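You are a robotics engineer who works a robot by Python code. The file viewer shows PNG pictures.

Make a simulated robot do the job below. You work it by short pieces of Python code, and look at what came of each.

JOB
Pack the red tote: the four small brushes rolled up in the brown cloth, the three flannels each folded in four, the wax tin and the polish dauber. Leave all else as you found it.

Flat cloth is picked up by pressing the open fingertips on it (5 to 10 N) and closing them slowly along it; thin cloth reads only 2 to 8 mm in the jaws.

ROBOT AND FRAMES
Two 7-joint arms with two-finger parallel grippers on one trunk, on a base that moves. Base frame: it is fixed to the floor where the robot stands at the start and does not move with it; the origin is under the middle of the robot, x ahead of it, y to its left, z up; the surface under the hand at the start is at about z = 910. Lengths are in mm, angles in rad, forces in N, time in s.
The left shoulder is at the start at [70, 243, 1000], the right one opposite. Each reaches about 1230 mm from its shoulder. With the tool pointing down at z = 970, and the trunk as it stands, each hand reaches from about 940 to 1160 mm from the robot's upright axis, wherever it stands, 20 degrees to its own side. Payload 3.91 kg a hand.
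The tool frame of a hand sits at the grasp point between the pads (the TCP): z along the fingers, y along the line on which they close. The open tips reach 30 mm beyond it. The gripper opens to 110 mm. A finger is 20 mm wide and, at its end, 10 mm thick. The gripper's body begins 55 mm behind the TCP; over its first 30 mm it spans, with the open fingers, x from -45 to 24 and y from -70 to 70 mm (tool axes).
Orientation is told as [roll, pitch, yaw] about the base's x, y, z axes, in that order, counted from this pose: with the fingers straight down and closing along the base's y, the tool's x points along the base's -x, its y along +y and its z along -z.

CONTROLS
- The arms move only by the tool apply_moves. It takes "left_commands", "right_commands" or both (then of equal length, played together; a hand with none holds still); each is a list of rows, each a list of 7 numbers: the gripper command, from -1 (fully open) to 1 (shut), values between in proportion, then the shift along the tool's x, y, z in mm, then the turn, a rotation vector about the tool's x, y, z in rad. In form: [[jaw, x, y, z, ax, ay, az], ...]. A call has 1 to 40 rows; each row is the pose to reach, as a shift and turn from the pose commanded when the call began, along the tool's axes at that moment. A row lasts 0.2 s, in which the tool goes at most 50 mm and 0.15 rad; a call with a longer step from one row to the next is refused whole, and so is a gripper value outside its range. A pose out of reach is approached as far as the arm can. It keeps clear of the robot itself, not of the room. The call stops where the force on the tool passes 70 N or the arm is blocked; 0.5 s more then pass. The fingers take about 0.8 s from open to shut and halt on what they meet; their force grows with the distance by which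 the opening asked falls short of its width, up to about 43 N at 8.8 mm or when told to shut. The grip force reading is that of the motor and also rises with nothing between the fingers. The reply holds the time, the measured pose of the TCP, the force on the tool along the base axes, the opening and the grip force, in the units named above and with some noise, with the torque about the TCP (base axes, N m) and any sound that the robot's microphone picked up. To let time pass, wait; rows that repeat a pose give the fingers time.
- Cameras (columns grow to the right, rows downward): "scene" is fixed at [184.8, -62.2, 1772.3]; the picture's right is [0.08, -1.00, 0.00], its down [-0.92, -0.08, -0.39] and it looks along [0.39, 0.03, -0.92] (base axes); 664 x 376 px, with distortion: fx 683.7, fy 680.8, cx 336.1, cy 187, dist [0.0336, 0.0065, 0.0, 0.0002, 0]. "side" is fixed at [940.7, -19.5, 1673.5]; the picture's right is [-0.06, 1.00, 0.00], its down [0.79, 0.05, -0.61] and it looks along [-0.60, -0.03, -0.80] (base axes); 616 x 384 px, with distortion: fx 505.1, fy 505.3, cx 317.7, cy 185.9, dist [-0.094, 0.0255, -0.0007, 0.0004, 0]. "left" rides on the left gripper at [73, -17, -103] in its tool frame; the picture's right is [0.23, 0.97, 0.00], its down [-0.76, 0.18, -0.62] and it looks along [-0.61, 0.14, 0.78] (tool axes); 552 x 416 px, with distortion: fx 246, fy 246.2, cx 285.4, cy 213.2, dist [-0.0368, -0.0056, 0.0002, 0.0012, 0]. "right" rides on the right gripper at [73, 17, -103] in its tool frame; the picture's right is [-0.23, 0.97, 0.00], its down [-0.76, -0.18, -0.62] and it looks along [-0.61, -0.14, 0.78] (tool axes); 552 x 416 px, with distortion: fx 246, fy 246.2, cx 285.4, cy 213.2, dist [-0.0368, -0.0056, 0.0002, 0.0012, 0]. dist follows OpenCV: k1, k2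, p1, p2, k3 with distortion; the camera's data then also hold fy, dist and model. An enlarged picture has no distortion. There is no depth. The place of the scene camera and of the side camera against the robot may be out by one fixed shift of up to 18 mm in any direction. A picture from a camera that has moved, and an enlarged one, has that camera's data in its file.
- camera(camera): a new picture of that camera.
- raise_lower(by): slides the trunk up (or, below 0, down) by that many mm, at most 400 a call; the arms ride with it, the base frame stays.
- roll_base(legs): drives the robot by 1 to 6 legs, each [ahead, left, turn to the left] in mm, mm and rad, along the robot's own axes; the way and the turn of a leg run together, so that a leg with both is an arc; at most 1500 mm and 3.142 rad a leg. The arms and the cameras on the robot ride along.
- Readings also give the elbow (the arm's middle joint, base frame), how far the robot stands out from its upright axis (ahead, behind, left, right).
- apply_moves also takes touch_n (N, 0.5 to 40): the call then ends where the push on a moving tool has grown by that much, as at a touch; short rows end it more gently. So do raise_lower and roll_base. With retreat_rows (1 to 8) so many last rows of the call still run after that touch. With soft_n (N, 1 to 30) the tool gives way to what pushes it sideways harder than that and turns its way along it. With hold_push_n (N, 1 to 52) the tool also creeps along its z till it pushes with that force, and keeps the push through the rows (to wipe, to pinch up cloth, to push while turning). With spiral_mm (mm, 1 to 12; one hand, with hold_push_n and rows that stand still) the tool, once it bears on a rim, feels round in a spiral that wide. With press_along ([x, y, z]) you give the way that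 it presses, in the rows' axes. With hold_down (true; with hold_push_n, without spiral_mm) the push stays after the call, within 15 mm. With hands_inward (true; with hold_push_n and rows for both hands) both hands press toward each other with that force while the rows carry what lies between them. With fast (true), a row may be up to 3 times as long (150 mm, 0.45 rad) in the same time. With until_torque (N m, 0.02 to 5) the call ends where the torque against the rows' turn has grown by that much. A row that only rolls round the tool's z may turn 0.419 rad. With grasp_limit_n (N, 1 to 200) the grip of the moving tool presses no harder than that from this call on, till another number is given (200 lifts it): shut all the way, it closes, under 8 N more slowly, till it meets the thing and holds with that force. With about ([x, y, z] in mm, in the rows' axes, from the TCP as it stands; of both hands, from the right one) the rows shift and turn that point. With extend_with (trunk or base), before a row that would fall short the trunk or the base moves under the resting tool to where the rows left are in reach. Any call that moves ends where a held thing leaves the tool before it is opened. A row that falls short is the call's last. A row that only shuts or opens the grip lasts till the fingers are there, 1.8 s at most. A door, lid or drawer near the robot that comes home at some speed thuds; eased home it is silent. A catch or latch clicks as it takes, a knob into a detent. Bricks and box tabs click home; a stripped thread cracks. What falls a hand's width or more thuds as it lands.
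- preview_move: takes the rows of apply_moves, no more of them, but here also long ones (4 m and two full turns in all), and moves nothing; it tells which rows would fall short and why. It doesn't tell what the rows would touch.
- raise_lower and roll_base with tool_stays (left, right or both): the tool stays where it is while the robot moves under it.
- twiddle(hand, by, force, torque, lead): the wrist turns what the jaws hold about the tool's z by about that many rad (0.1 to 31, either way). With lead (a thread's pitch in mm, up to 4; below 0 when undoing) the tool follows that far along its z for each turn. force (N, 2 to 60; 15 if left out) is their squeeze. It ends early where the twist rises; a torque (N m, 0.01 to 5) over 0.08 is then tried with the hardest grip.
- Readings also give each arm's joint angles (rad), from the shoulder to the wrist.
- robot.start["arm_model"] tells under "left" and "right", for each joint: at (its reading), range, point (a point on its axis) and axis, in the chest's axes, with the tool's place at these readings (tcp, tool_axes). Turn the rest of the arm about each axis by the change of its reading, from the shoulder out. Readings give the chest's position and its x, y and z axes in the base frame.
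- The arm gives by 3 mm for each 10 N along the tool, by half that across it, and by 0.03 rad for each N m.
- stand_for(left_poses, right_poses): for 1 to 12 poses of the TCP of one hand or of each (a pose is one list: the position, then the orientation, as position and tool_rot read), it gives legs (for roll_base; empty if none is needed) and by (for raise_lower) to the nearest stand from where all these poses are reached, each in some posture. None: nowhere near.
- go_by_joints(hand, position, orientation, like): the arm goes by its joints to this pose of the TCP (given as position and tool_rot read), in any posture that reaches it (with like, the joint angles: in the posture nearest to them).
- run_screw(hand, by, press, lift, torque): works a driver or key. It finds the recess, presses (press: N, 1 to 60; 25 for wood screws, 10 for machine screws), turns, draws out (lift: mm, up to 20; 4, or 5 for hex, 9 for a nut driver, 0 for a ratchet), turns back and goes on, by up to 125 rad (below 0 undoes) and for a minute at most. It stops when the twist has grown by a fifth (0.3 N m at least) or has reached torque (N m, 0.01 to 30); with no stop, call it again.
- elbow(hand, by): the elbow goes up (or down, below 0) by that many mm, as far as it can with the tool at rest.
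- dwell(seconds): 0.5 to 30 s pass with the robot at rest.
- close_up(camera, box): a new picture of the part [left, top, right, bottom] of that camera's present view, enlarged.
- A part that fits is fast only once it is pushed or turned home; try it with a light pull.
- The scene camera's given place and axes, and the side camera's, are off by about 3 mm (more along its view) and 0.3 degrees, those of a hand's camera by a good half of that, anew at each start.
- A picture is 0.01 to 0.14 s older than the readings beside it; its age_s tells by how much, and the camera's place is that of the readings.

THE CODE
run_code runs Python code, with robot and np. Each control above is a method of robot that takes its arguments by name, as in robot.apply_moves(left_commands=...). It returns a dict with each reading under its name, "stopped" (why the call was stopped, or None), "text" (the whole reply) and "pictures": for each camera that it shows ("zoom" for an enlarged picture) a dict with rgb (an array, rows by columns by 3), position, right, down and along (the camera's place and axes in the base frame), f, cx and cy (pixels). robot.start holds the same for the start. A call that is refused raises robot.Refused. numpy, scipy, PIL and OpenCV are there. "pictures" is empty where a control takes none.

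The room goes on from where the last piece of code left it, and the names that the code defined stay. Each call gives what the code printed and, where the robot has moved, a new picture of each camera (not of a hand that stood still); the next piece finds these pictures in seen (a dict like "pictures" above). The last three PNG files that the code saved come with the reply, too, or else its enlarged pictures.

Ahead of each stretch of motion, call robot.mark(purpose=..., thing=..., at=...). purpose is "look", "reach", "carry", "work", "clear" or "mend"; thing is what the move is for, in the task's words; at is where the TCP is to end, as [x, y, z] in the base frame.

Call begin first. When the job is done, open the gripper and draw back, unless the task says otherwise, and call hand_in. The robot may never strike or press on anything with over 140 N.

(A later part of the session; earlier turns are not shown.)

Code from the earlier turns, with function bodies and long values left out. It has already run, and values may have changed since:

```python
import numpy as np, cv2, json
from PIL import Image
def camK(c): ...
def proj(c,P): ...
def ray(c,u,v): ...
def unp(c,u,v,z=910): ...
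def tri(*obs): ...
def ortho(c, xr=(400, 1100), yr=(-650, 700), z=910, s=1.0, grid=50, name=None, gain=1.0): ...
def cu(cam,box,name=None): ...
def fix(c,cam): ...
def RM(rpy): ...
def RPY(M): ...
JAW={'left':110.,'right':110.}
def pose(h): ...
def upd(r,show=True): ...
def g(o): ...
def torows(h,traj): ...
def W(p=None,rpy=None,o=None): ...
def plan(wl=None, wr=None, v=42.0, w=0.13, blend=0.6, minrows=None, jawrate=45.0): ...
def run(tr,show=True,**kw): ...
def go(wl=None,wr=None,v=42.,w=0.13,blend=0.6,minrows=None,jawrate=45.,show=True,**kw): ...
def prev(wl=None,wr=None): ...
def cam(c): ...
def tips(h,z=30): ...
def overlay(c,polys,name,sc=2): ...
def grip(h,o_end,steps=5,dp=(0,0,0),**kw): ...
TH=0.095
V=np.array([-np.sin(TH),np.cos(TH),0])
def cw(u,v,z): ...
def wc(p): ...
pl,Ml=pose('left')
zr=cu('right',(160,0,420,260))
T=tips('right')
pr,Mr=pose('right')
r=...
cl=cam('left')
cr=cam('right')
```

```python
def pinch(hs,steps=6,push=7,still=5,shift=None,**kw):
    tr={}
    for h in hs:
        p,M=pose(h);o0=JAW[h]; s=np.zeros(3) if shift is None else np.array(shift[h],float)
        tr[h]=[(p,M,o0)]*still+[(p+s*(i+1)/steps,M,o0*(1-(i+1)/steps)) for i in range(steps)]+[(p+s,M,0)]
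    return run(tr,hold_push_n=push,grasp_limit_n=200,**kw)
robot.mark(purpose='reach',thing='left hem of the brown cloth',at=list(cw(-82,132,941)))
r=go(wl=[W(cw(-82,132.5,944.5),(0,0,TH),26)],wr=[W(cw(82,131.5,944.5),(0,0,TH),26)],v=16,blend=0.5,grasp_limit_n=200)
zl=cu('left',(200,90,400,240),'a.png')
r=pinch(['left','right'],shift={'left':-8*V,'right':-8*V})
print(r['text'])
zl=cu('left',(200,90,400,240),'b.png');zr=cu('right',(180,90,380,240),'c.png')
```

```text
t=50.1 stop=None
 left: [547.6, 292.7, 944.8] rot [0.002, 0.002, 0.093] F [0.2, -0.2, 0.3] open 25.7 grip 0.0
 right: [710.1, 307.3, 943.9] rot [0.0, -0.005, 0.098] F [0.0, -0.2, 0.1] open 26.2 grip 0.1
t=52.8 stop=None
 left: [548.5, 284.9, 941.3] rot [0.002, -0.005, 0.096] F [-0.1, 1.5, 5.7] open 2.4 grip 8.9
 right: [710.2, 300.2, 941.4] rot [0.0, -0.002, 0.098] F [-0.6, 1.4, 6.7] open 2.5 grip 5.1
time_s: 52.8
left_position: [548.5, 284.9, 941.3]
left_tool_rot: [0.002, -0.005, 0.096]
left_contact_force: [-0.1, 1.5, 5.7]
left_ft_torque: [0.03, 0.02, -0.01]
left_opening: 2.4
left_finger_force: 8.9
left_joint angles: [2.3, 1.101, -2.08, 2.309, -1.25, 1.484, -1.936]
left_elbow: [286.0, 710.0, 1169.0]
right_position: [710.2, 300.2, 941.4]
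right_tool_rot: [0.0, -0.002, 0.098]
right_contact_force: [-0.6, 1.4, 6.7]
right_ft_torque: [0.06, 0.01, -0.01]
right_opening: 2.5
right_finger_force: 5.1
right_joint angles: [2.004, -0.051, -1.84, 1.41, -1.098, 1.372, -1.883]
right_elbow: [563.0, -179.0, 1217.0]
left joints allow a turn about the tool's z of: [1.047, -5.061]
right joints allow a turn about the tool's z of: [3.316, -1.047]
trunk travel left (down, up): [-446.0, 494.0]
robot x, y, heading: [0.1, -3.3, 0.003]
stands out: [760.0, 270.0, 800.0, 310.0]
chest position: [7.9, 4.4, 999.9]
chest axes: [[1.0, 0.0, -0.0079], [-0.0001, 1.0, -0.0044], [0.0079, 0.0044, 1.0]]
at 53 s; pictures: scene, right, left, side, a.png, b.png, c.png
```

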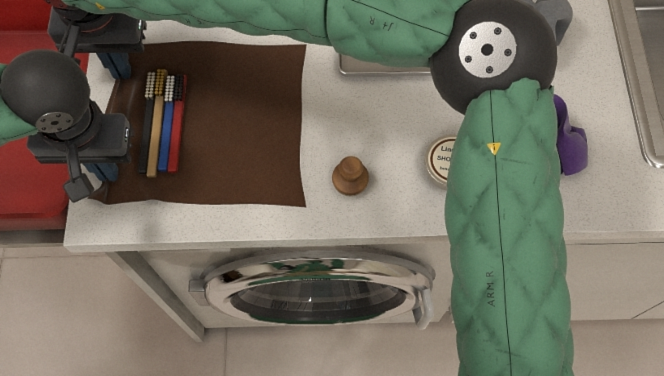

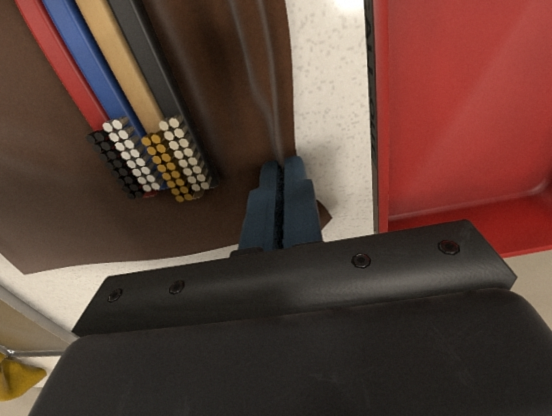

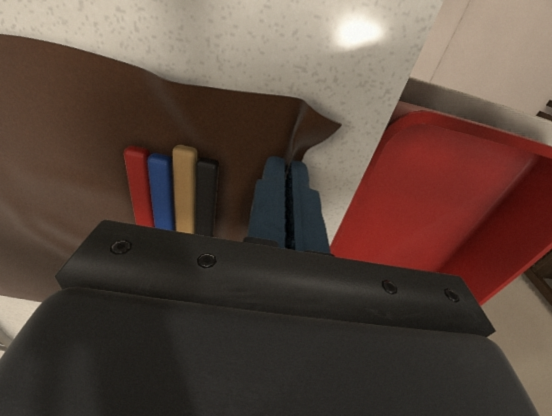

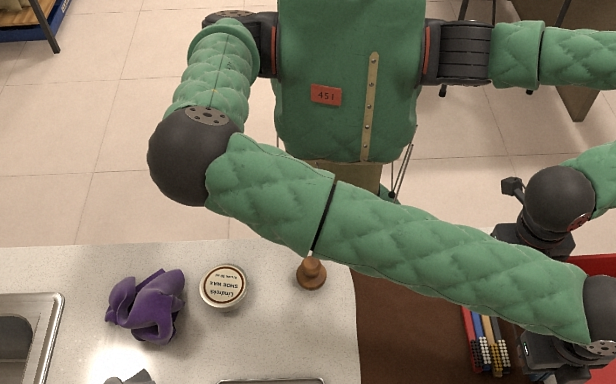

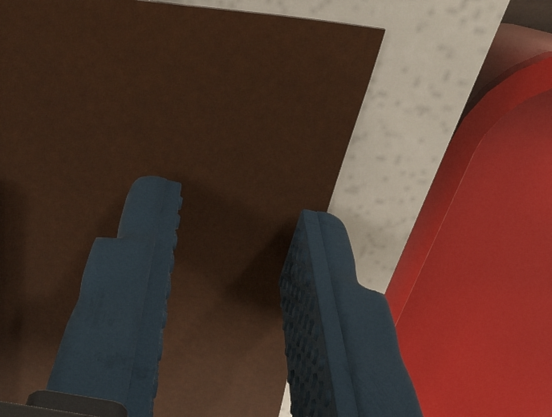

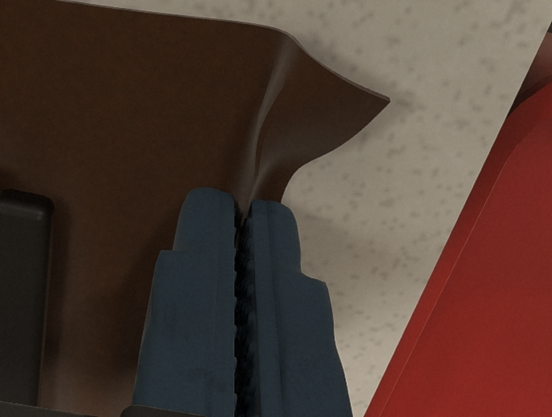

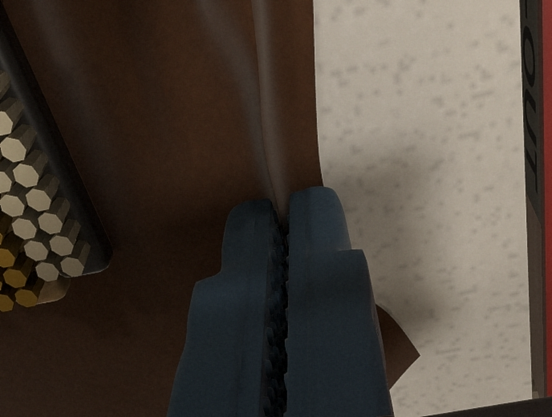

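```python
def TW(tip,roll=0.,yaw=None,o=None,pitch=0.):
    # waypoint given by the fingertip centre
    M=RM((roll,pitch,TH if yaw is None else yaw)); return (np.array(tip,float)-30*M[:,2],M,o)
def tipp(h): p,M=pose(h); return p+30*M[:,2]
path=[(121,926,0.08),(108,942,0.25),(88,947,0.45),(68,942,0.62),(52,937,0.75)]
wl=[TW(cw(-82,v,z),a) for v,z,a in path]; wr=[TW(cw(82,v,z),a) for v,z,a in path]
q=robot.preview_move(left_commands=torows('left',[(a[0],a[1],0) for a in wl]),right_commands=torows('right',[(a[0],a[1],0) for a in wr]));print(q['text'])
if 'every row is in reach' in q['text']:
    robot.mark(purpose='work',thing='roll the brown cloth: hem over the brushes',at=list(wl[-1][0]))
    r=go(wl,wr,v=14,w=0.09,blend=0.5)
    zl=cu('left',(120,40,420,260),'b.png');zr=cu('right',(130,40,430,260),'c.png')
```

```text
every row is in reach
t=55.5 stop=None
 left: [555.7, 192.8, 956.5] rot [0.745, 0.007, 0.093] F [2.1, 0.4, 0.2] open 2.4 grip 9.1
 right: [719.9, 207.1, 955.6] rot [0.75, -0.002, 0.098] F [-1.0, -0.7, 1.7] open 2.5 grip 4.1
at 56 s; pictures: scene, right, left, side, b.png, c.png
```

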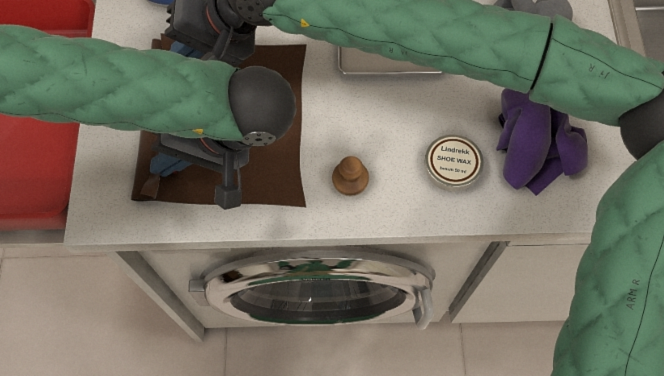

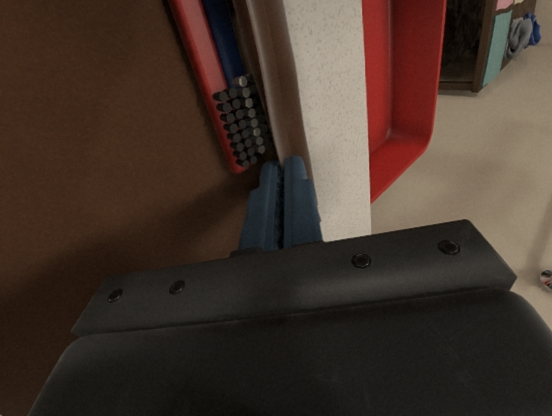

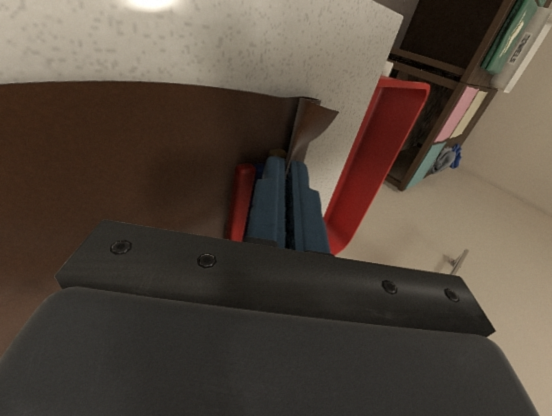

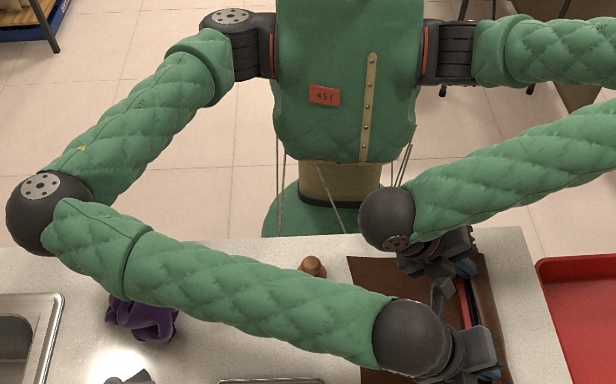

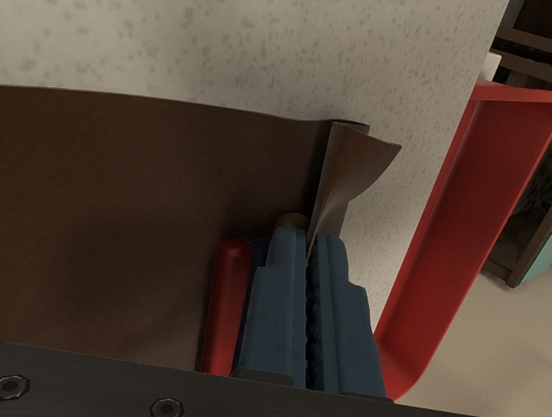

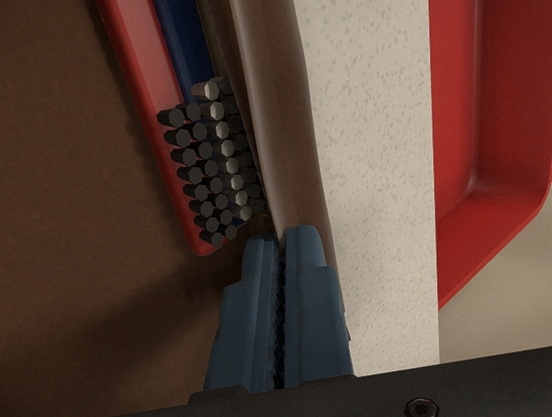

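```python
def br(c,name,gm=1.6,sc=1.5):
    im=np.clip(255*(c['rgb']/255.)**(1/gm),0,255).astype(np.uint8); I=Image.fromarray(im); I.resize((int(I.width*sc),int(I.height*sc)),Image.LANCZOS).save(name); return c
a=br(cu('scene',(110,20,260,220)),'a.png'); b=br(cu('side',(400,240,540,384)),'b.png'); c=br(cu('right',(150,0,350,200)),'c.png')
cl=cam('left');cr=cam('right')
print('red near right edge',wc(unp(cl,236,170,918)),' far',wc(unp(cr,232,170,918)))
```

```text
red near right edge [-80.   28.4 918. ]  far [ 68.8  24.4 918. ]
at 56 s; pictures: a.png, b.png, c.png
```

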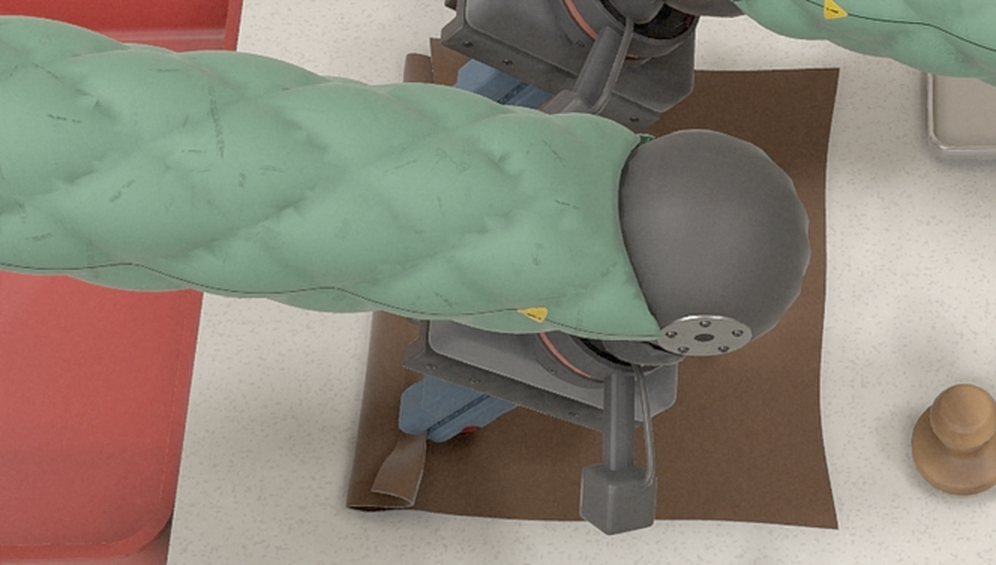

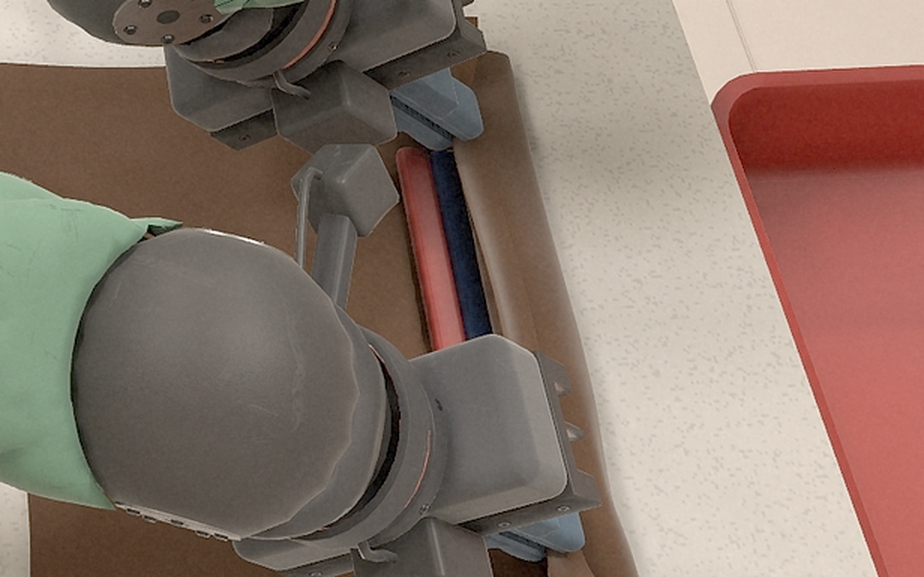

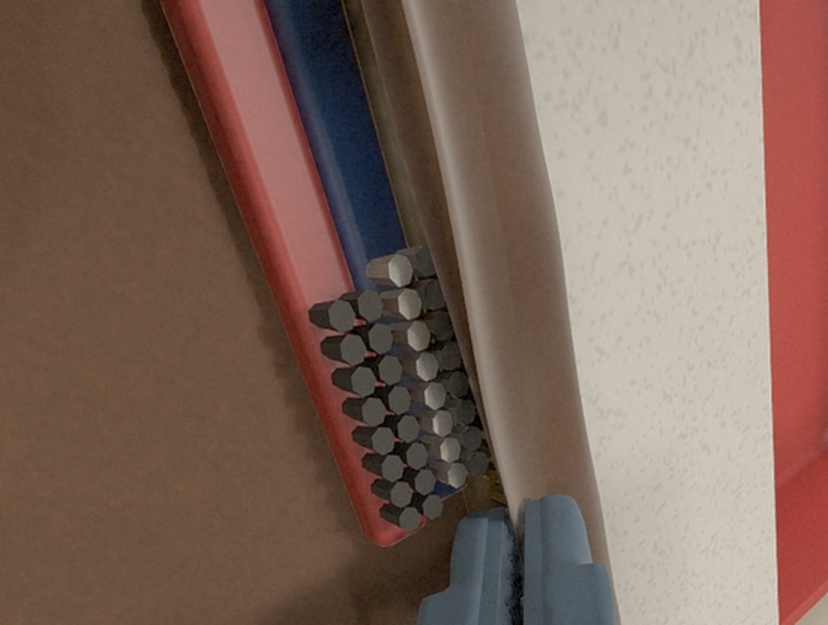

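```python
path=[(40,940,0.8),(26,937,0.8)]
wl=[TW(cw(-82,v,z),a) for v,z,a in path]; wr=[TW(cw(82,v,z),a) for v,z,a in path]
r=go(wl,wr,v=6,w=0.09,blend=0.4)
a=br(cu('left',(170,60,400,260)),'a.png'); b=br(cu('side',(400,240,540,384)),'b.png'); c=br(cu('right',(150,0,400,240)),'c.png')
```

```text
t=58.0 stop=None
 left: [558.9, 165.6, 957.6] rot [0.801, 0.0, 0.091] F [1.3, 0.2, 0.0] open 2.4 grip 9.0
 right: [722.3, 182.4, 958.5] rot [0.801, 0.002, 0.091] F [0.2, -0.5, 1.7] open 2.5 grip 4.6
at 58 s; pictures: scene, right, left, side, a.png, b.png, c.png
```

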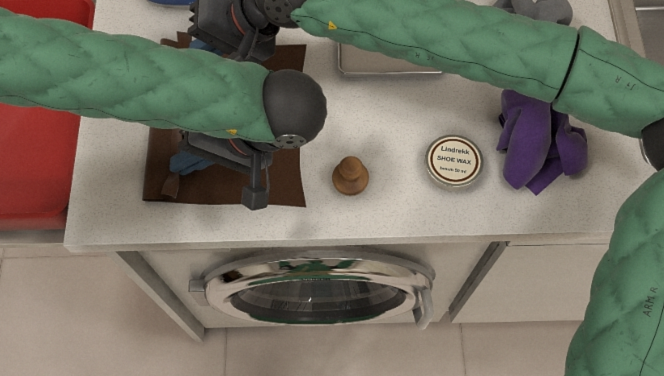

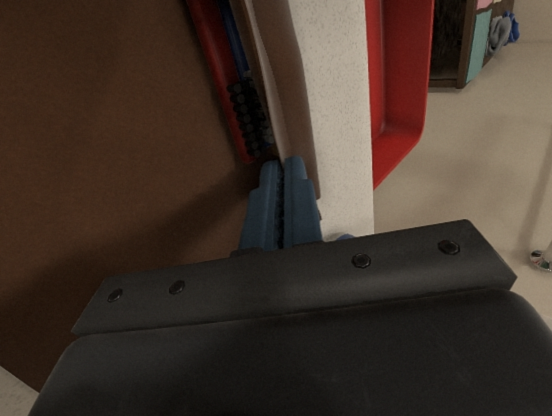

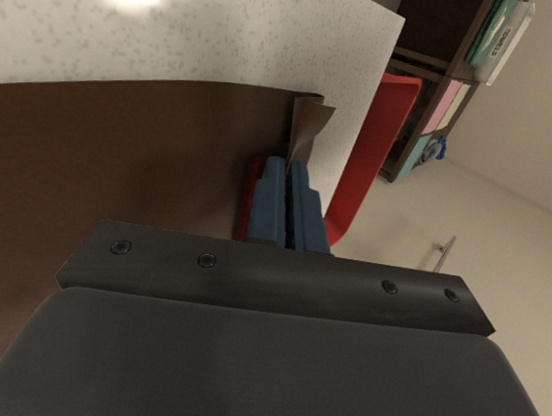

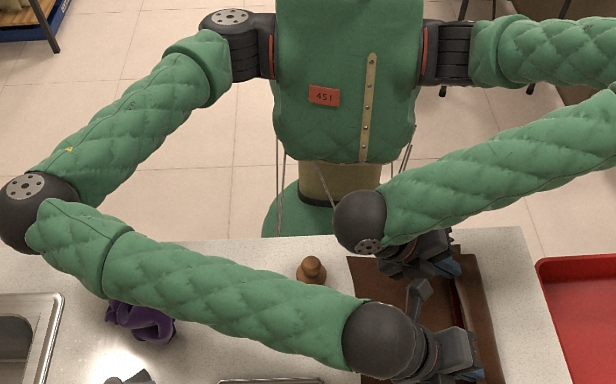

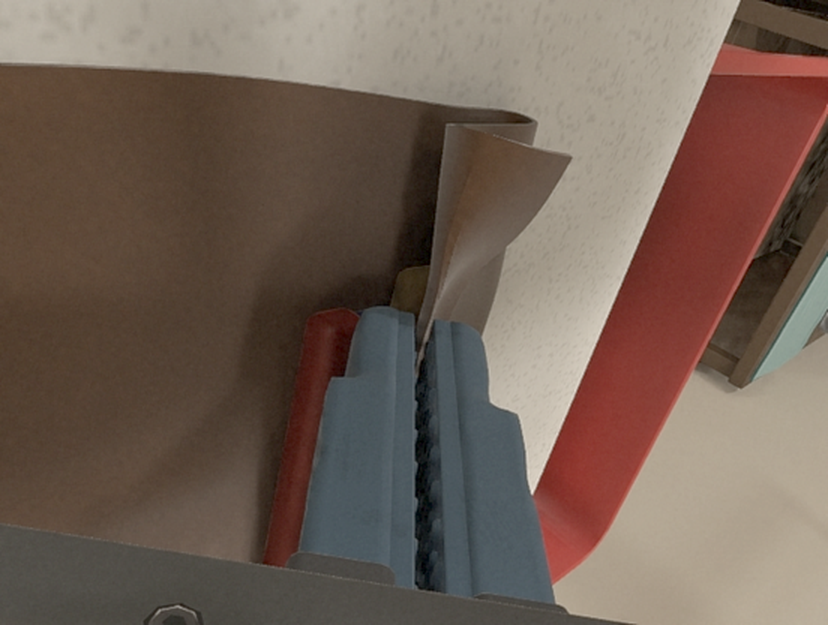

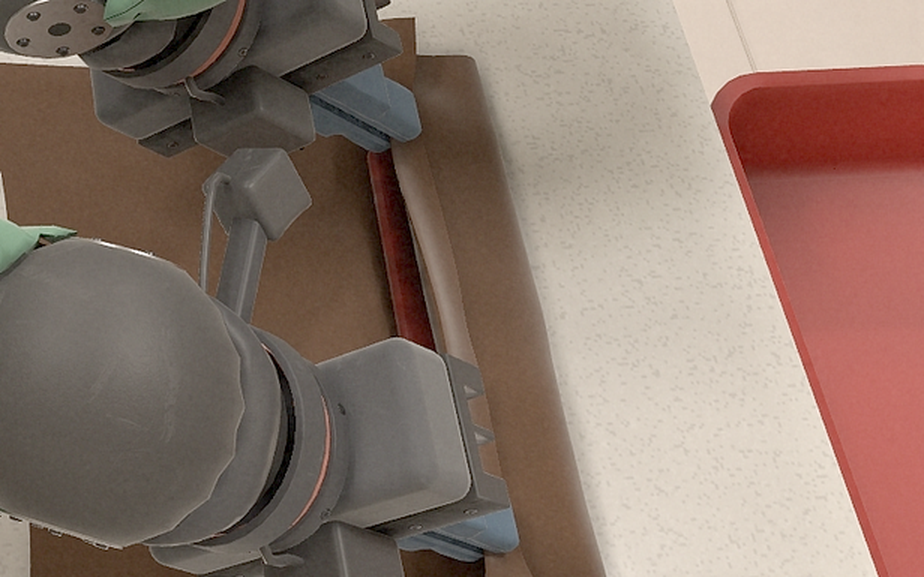

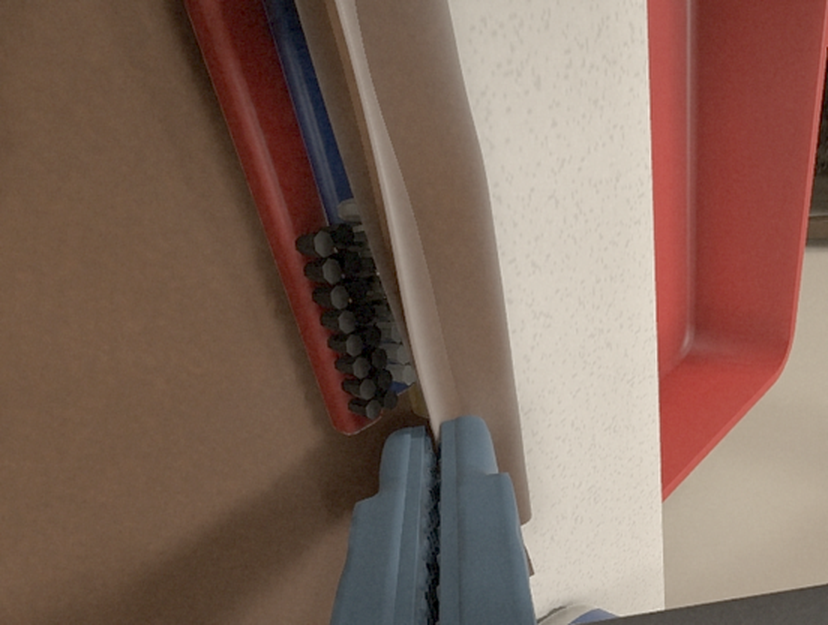

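```python
robot.mark(purpose='clear',thing='left hem of the brown cloth',at=list(cw(-82,-20,975)))
r=go([TW(cw(-82,24,940),0.5,o=40)],[TW(cw(82,24,940),0.5,o=40)],v=6,w=0.1,blend=0.3,minrows=4)
a=br(cu('left',(170,60,400,260)),'a.png'); b=br(cu('side',(400,240,540,384)),'b.png'); c=br(cu('right',(150,0,400,240)),'c.png')
```

```text
t=59.7 stop=None
 left: [558.8, 171.1, 966.4] rot [0.503, 0.0, 0.098] F [0.3, 0.0, 0.2] open 39.6 grip 0.1
 right: [722.3, 185.8, 966.1] rot [0.499, -0.002, 0.096] F [0.4, -0.7, 0.8] open 40.3 grip 0.1
at 60 s; pictures: scene, right, left, side, a.png, b.png, c.png
```

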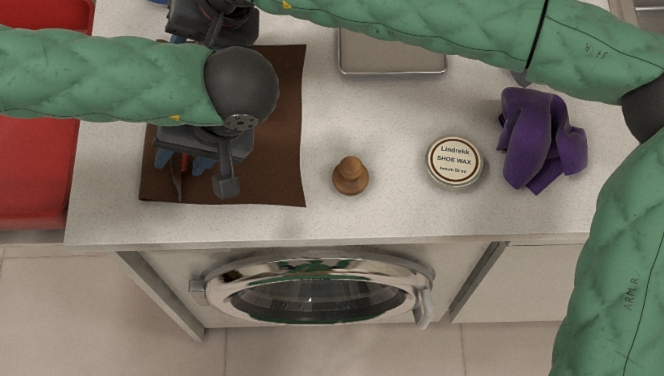

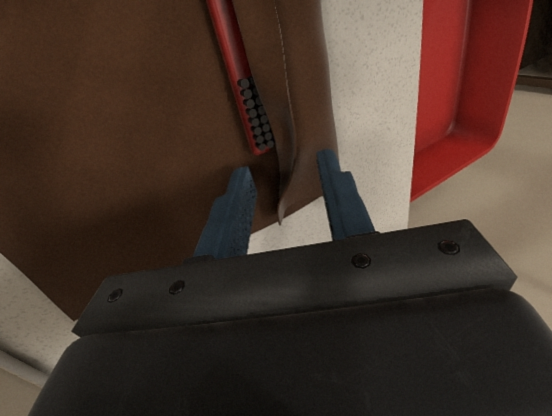

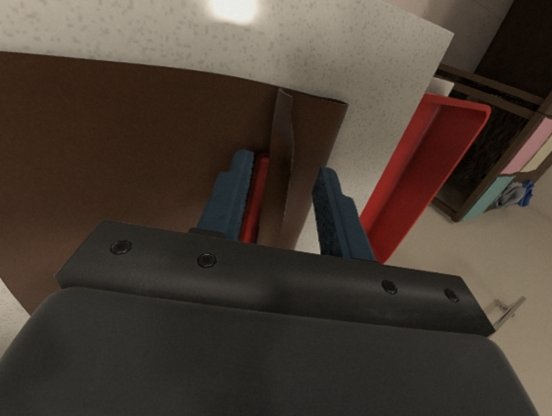

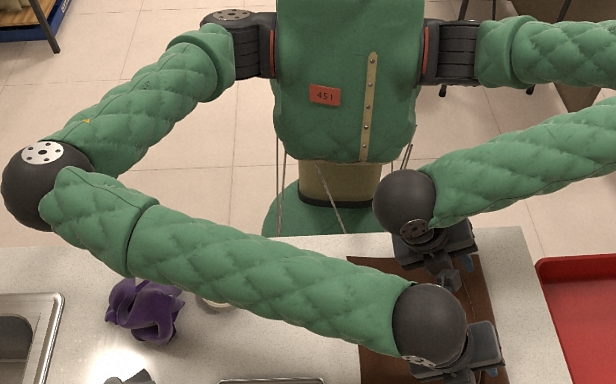

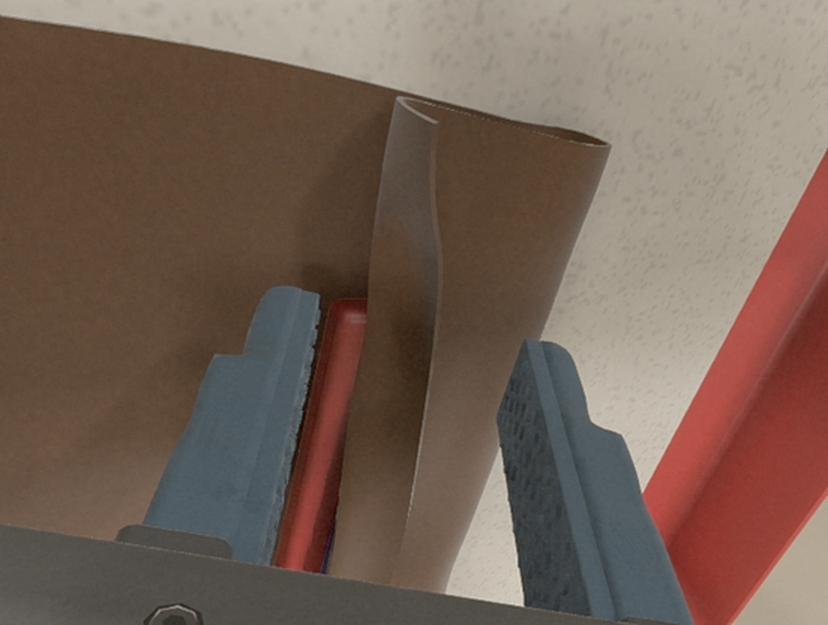

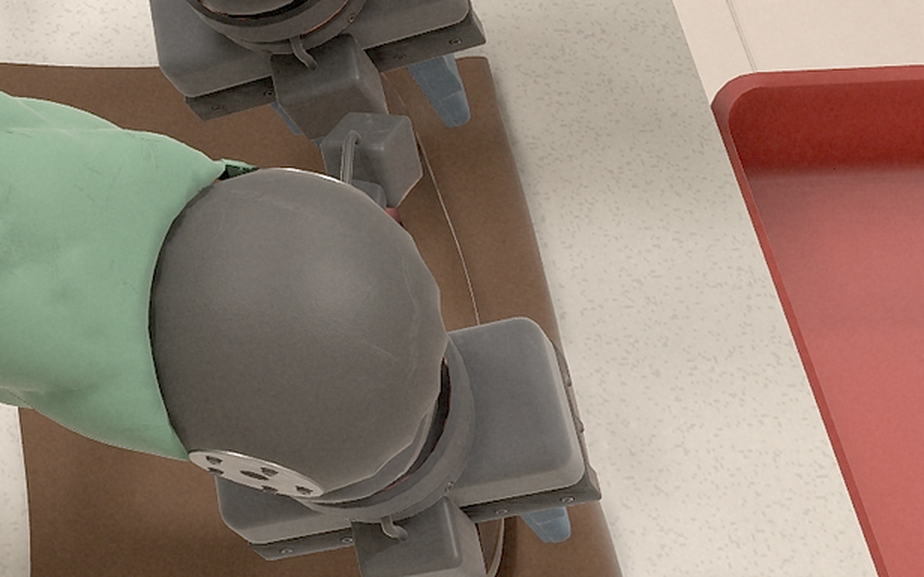

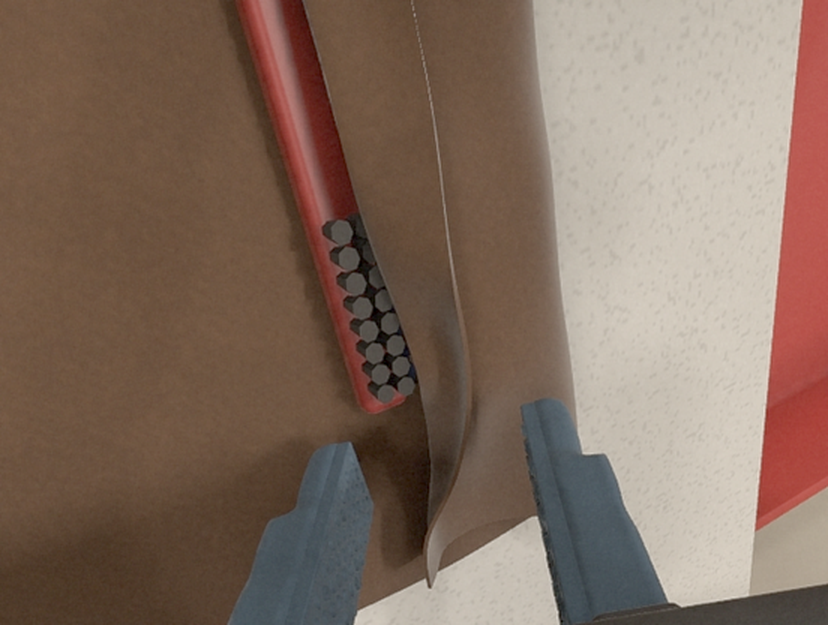

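```python
robot.mark(purpose='work',thing='roll the brown cloth: stroke the hem down',at=list(cw(-82,-25,956)))
pl=[(-80,20,930,0.15,40),(-78,-2,926,0,40),(-78,-22,923,0,40),(-78,-40,926,0,40),(-76,-122,950,0,26)]
pr=[(86,20,934,0.15,40),(88,-2,931,0,40),(88,-22,927,0,40),(88,-40,929,0,40),(84,-122,950,0,26)]
r=go([TW(cw(u,v,z),a,o=o) for u,v,z,a,o in pl],[TW(cw(u,v,z),a,o=o) for u,v,z,a,o in pr],v=[10,10,10,14,30],w=0.12,blend=0.4)
cl=cam('left');cr=cam('right')
ortho(cl,xr=(460,800),yr=(-60,300),z=912,s=2.2,grid=20,name='a.png',gain=1.5);
ortho(cr,xr=(460,800),yr=(-60,300),z=912,s=2.2,grid=20,name='b.png',gain=1.5);
b=br(cu('side',(380,240,540,384)),'c.png')
```

```text
t=62.7 stop=None
 left: [576.3, 40.6, 980.1] rot [-0.003, 0.003, 0.1] F [-0.1, 0.4, 0.2] open 26.6 grip 0.0
 right: [736.7, 56.1, 979.7] rot [-0.003, 0.002, 0.098] F [-0.1, 0.1, 0.0] open 27.4 grip 0.0
at 63 s; pictures: scene, right, left, side, a.png, b.png, c.png
```

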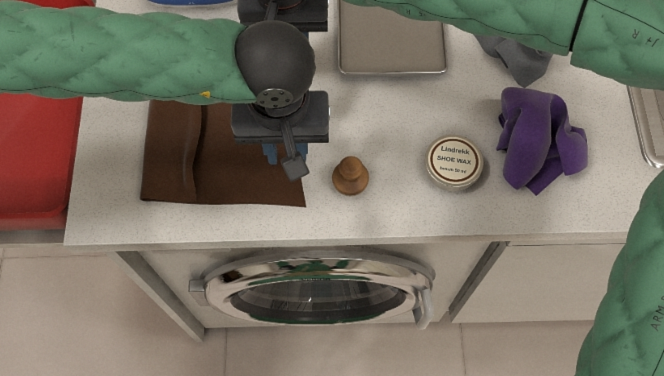

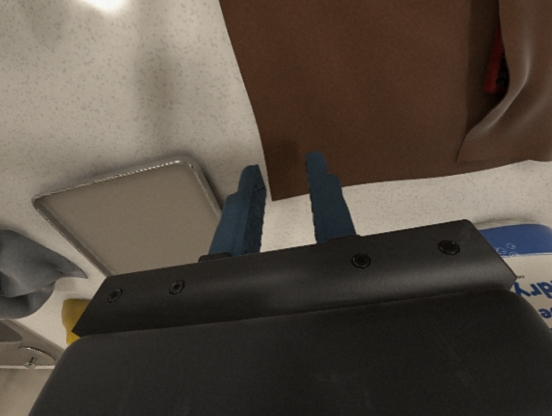

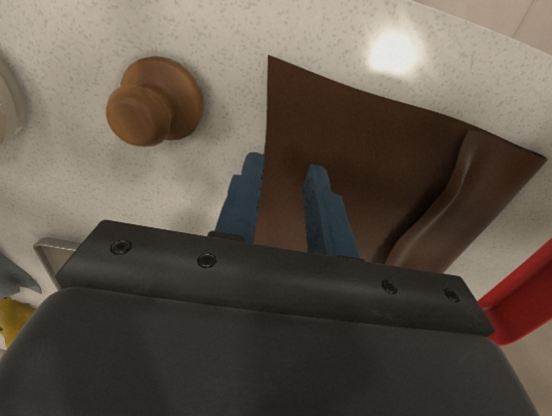

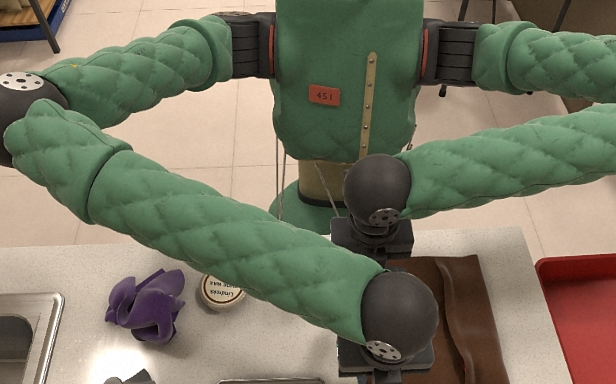

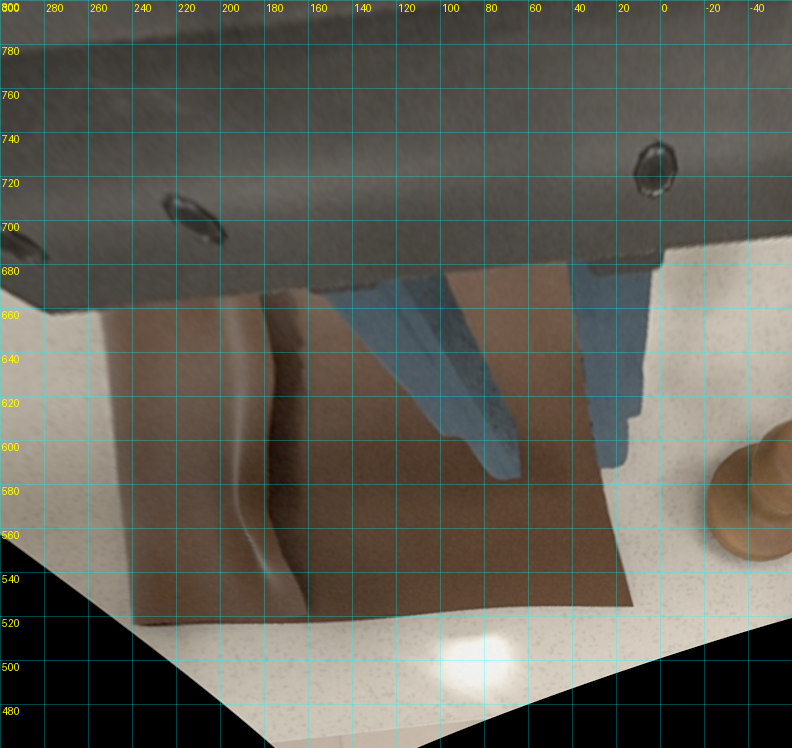

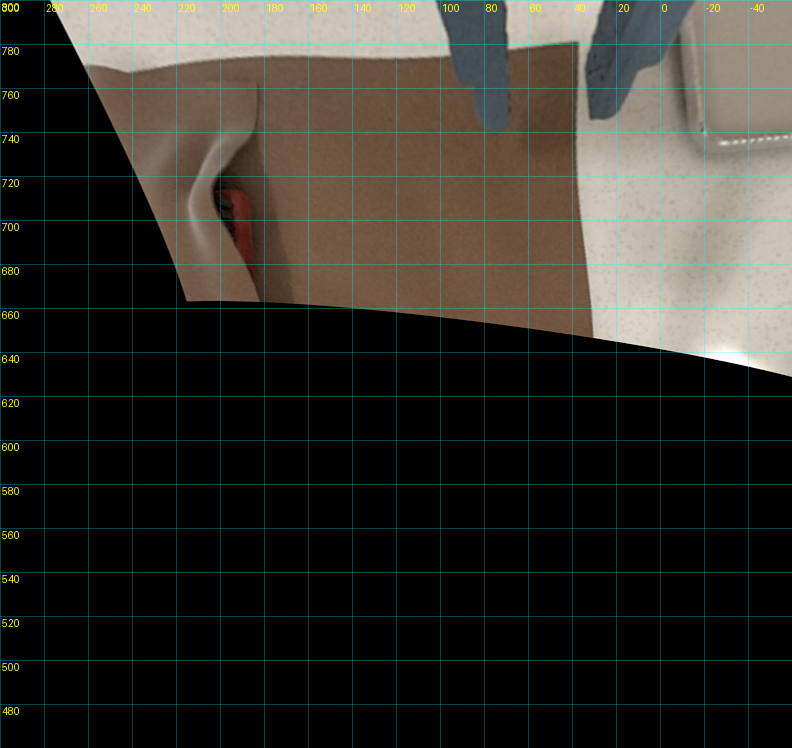

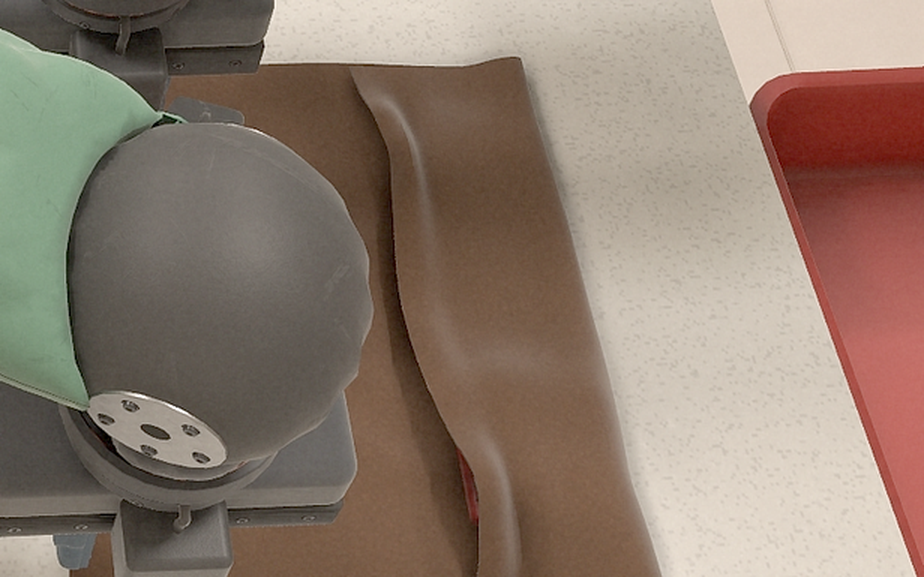

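```python
robot.mark(purpose='reach',thing='right hem of the brown cloth',at=list(cw(-76,-120,941)))
r=go(wl=[W(cw(-76,-120,944),(0,0,TH),22)],wr=[W(cw(84,-123.5,944),(0,0,TH),22)],v=16,blend=0.5)
r=pinch(['left','right'],steps=5,still=4,shift={'left':8*V,'right':8*V})
zl=br(cu('left',(200,40,400,240)),'b.png');zr=br(cu('right',(180,40,380,240)),'c.png')
```

```text
t=64.3 stop=None
 left: [577.1, 42.4, 944.4] rot [0.002, -0.005, 0.089] F [-0.2, 0.0, 0.5] open 23.6 grip 0.1
 right: [736.2, 54.1, 944.1] rot [0.004, -0.004, 0.098] F [0.4, 0.1, -0.1] open 21.4 grip 0.1
t=66.5 stop=None
 left: [576.6, 49.8, 941.3] rot [-0.005, -0.004, 0.091] F [-0.5, -1.6, 6.8] open 2.5 grip 9.1
 right: [735.3, 61.8, 941.5] rot [-0.002, -0.005, 0.098] F [-0.1, -1.3, 6.0] open 0.7 grip 1.8
at 67 s; pictures: scene, right, left, side, b.png, c.png
```

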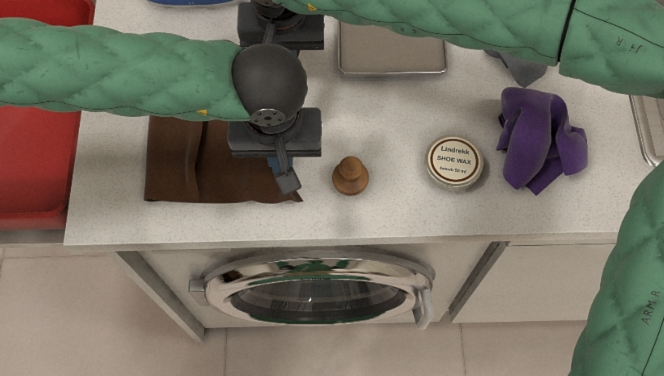

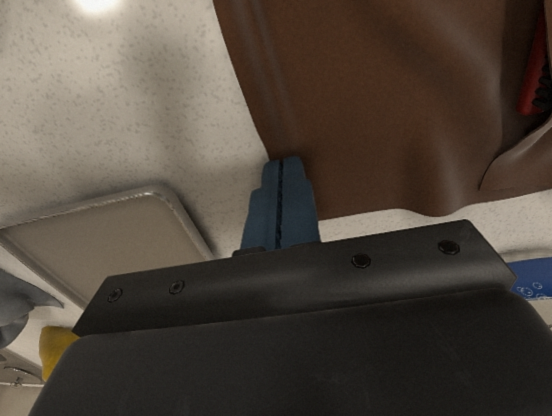

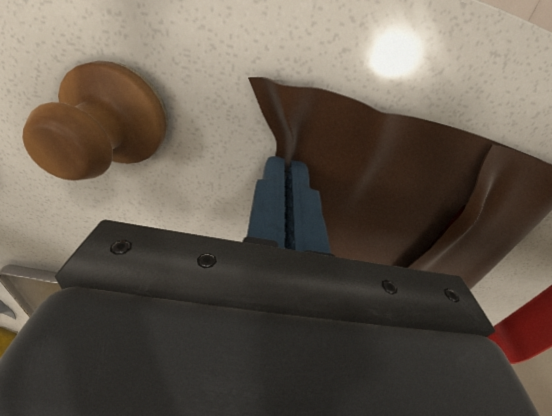

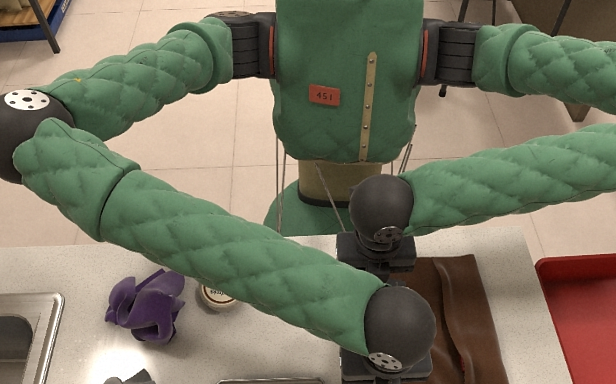

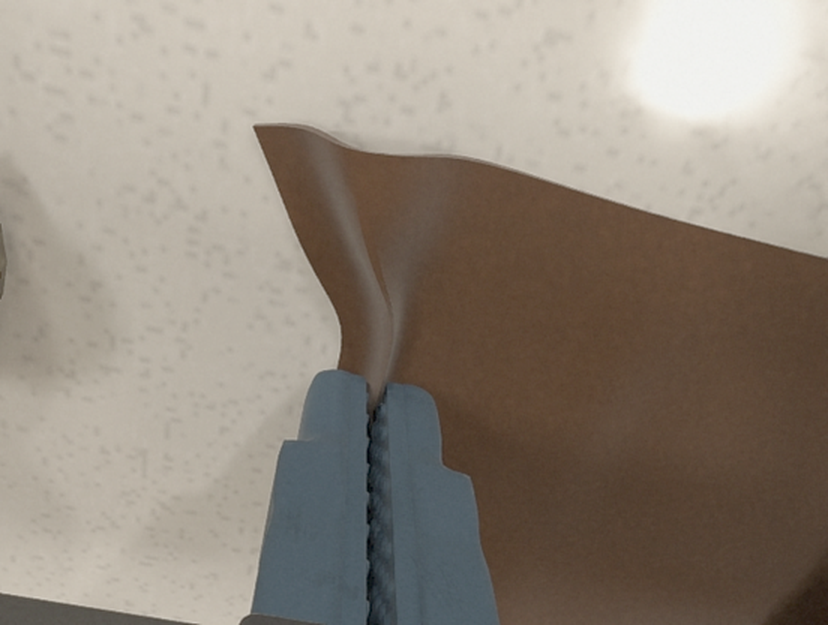

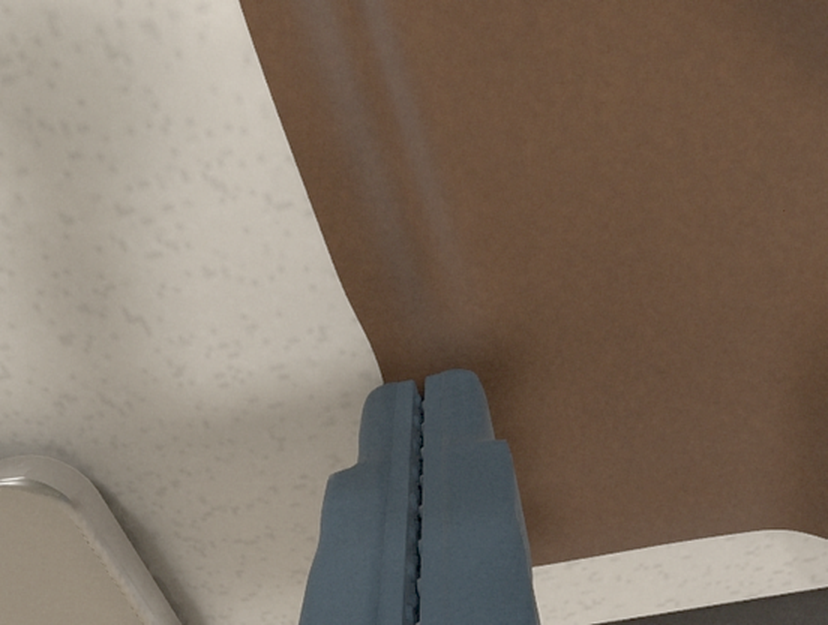

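```python
robot.mark(purpose='mend',thing='right hem of the brown cloth',at=list(cw(84,-104,941)))
pr,Mr=pose('right')
r=go(wr=[W(pr+[0,0,6],o=4),W(cw(84,-105,946),(0,0,TH),29)],v=6,blend=0.2,minrows=[1,2])
cr=cam('right'); 
T=tips('right'); zr=cu('right',(180,40,380,240)); overlay(zr,T,'a.png')
ortho(cr,xr=(640,800),yr=(0,220),z=911,s=3,grid=20,name='b.png',gain=1.5);
```

```text
t=68.1 stop=None
 left: [576.8, 50.1, 941.3] rot [-0.005, -0.004, 0.091] F [-0.4, -1.6, 6.7] open 2.5 grip 9.6
 right: [734.6, 73.4, 943.1] rot [0.002, -0.002, 0.089] F [0.1, -0.2, -0.3] open 29.3 grip 0.2
at 68 s; pictures: scene, right, side, a.png, b.png
```

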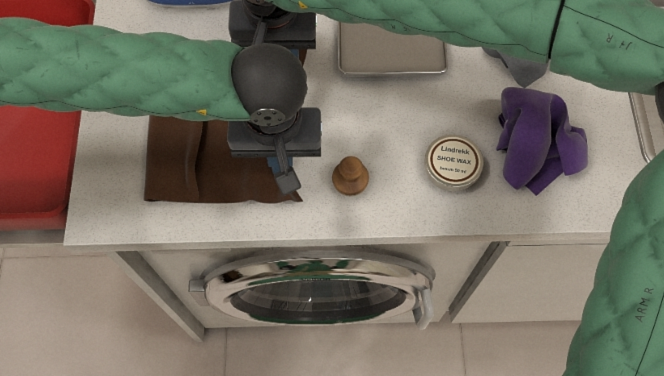

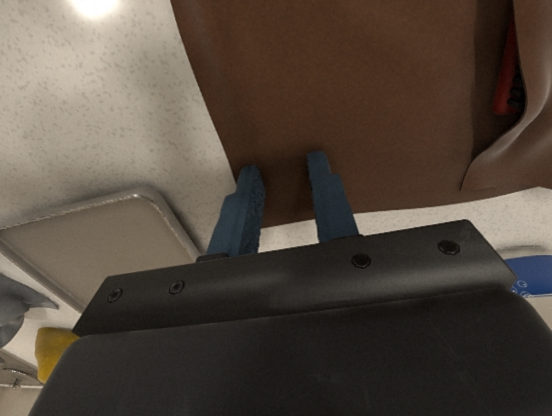

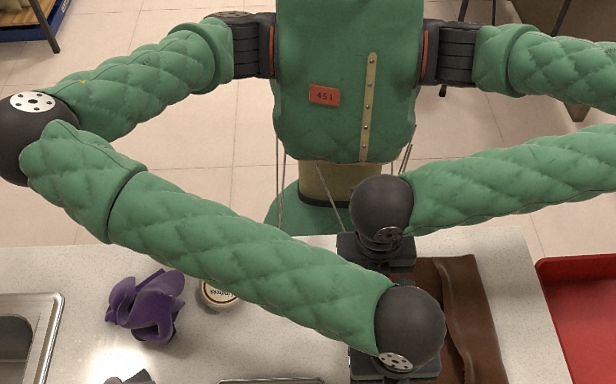

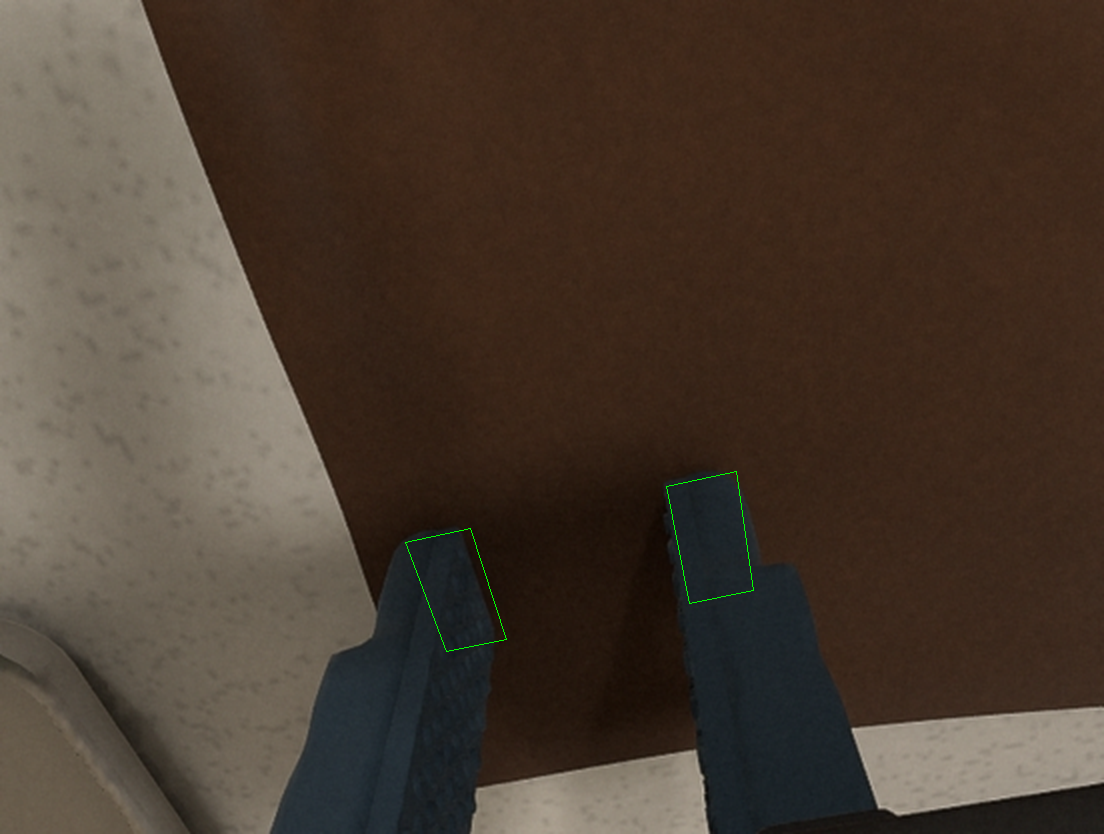

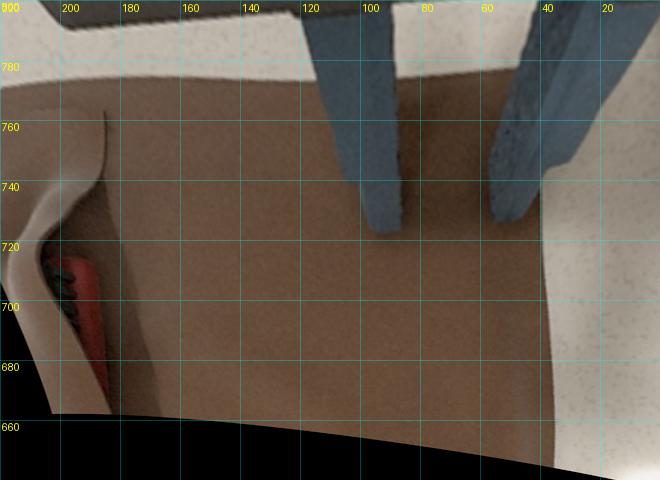

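```python
r=go(wr=[W(cw(84,-114,944),(0,0,TH),29)],v=8,blend=0.2)
r=pinch(['right'],steps=7,still=4,push=8,shift={'right':3*V})
zr=br(cu('right',(180,40,380,240)),'c.png')
```

```text
t=69.1 stop=None
 left: [576.7, 50.1, 941.2] rot [-0.005, -0.004, 0.091] F [0.0, -1.1, 6.7] open 2.5 grip 9.3
 right: [735.9, 63.2, 944.2] rot [0.002, 0.007, 0.098] F [0.3, 0.0, 0.0] open 29.3 grip 0.0
t=73.1 stop=None
 left: [576.7, 50.1, 941.3] rot [-0.005, -0.004, 0.091] F [-0.5, -0.6, 6.9] open 2.5 grip 9.5
 right: [735.4, 65.5, 941.4] rot [-0.002, 0.0, 0.093] F [-0.3, -1.6, 8.0] open 2.0 grip 42.4
at 73 s; pictures: scene, right, side, c.png
```

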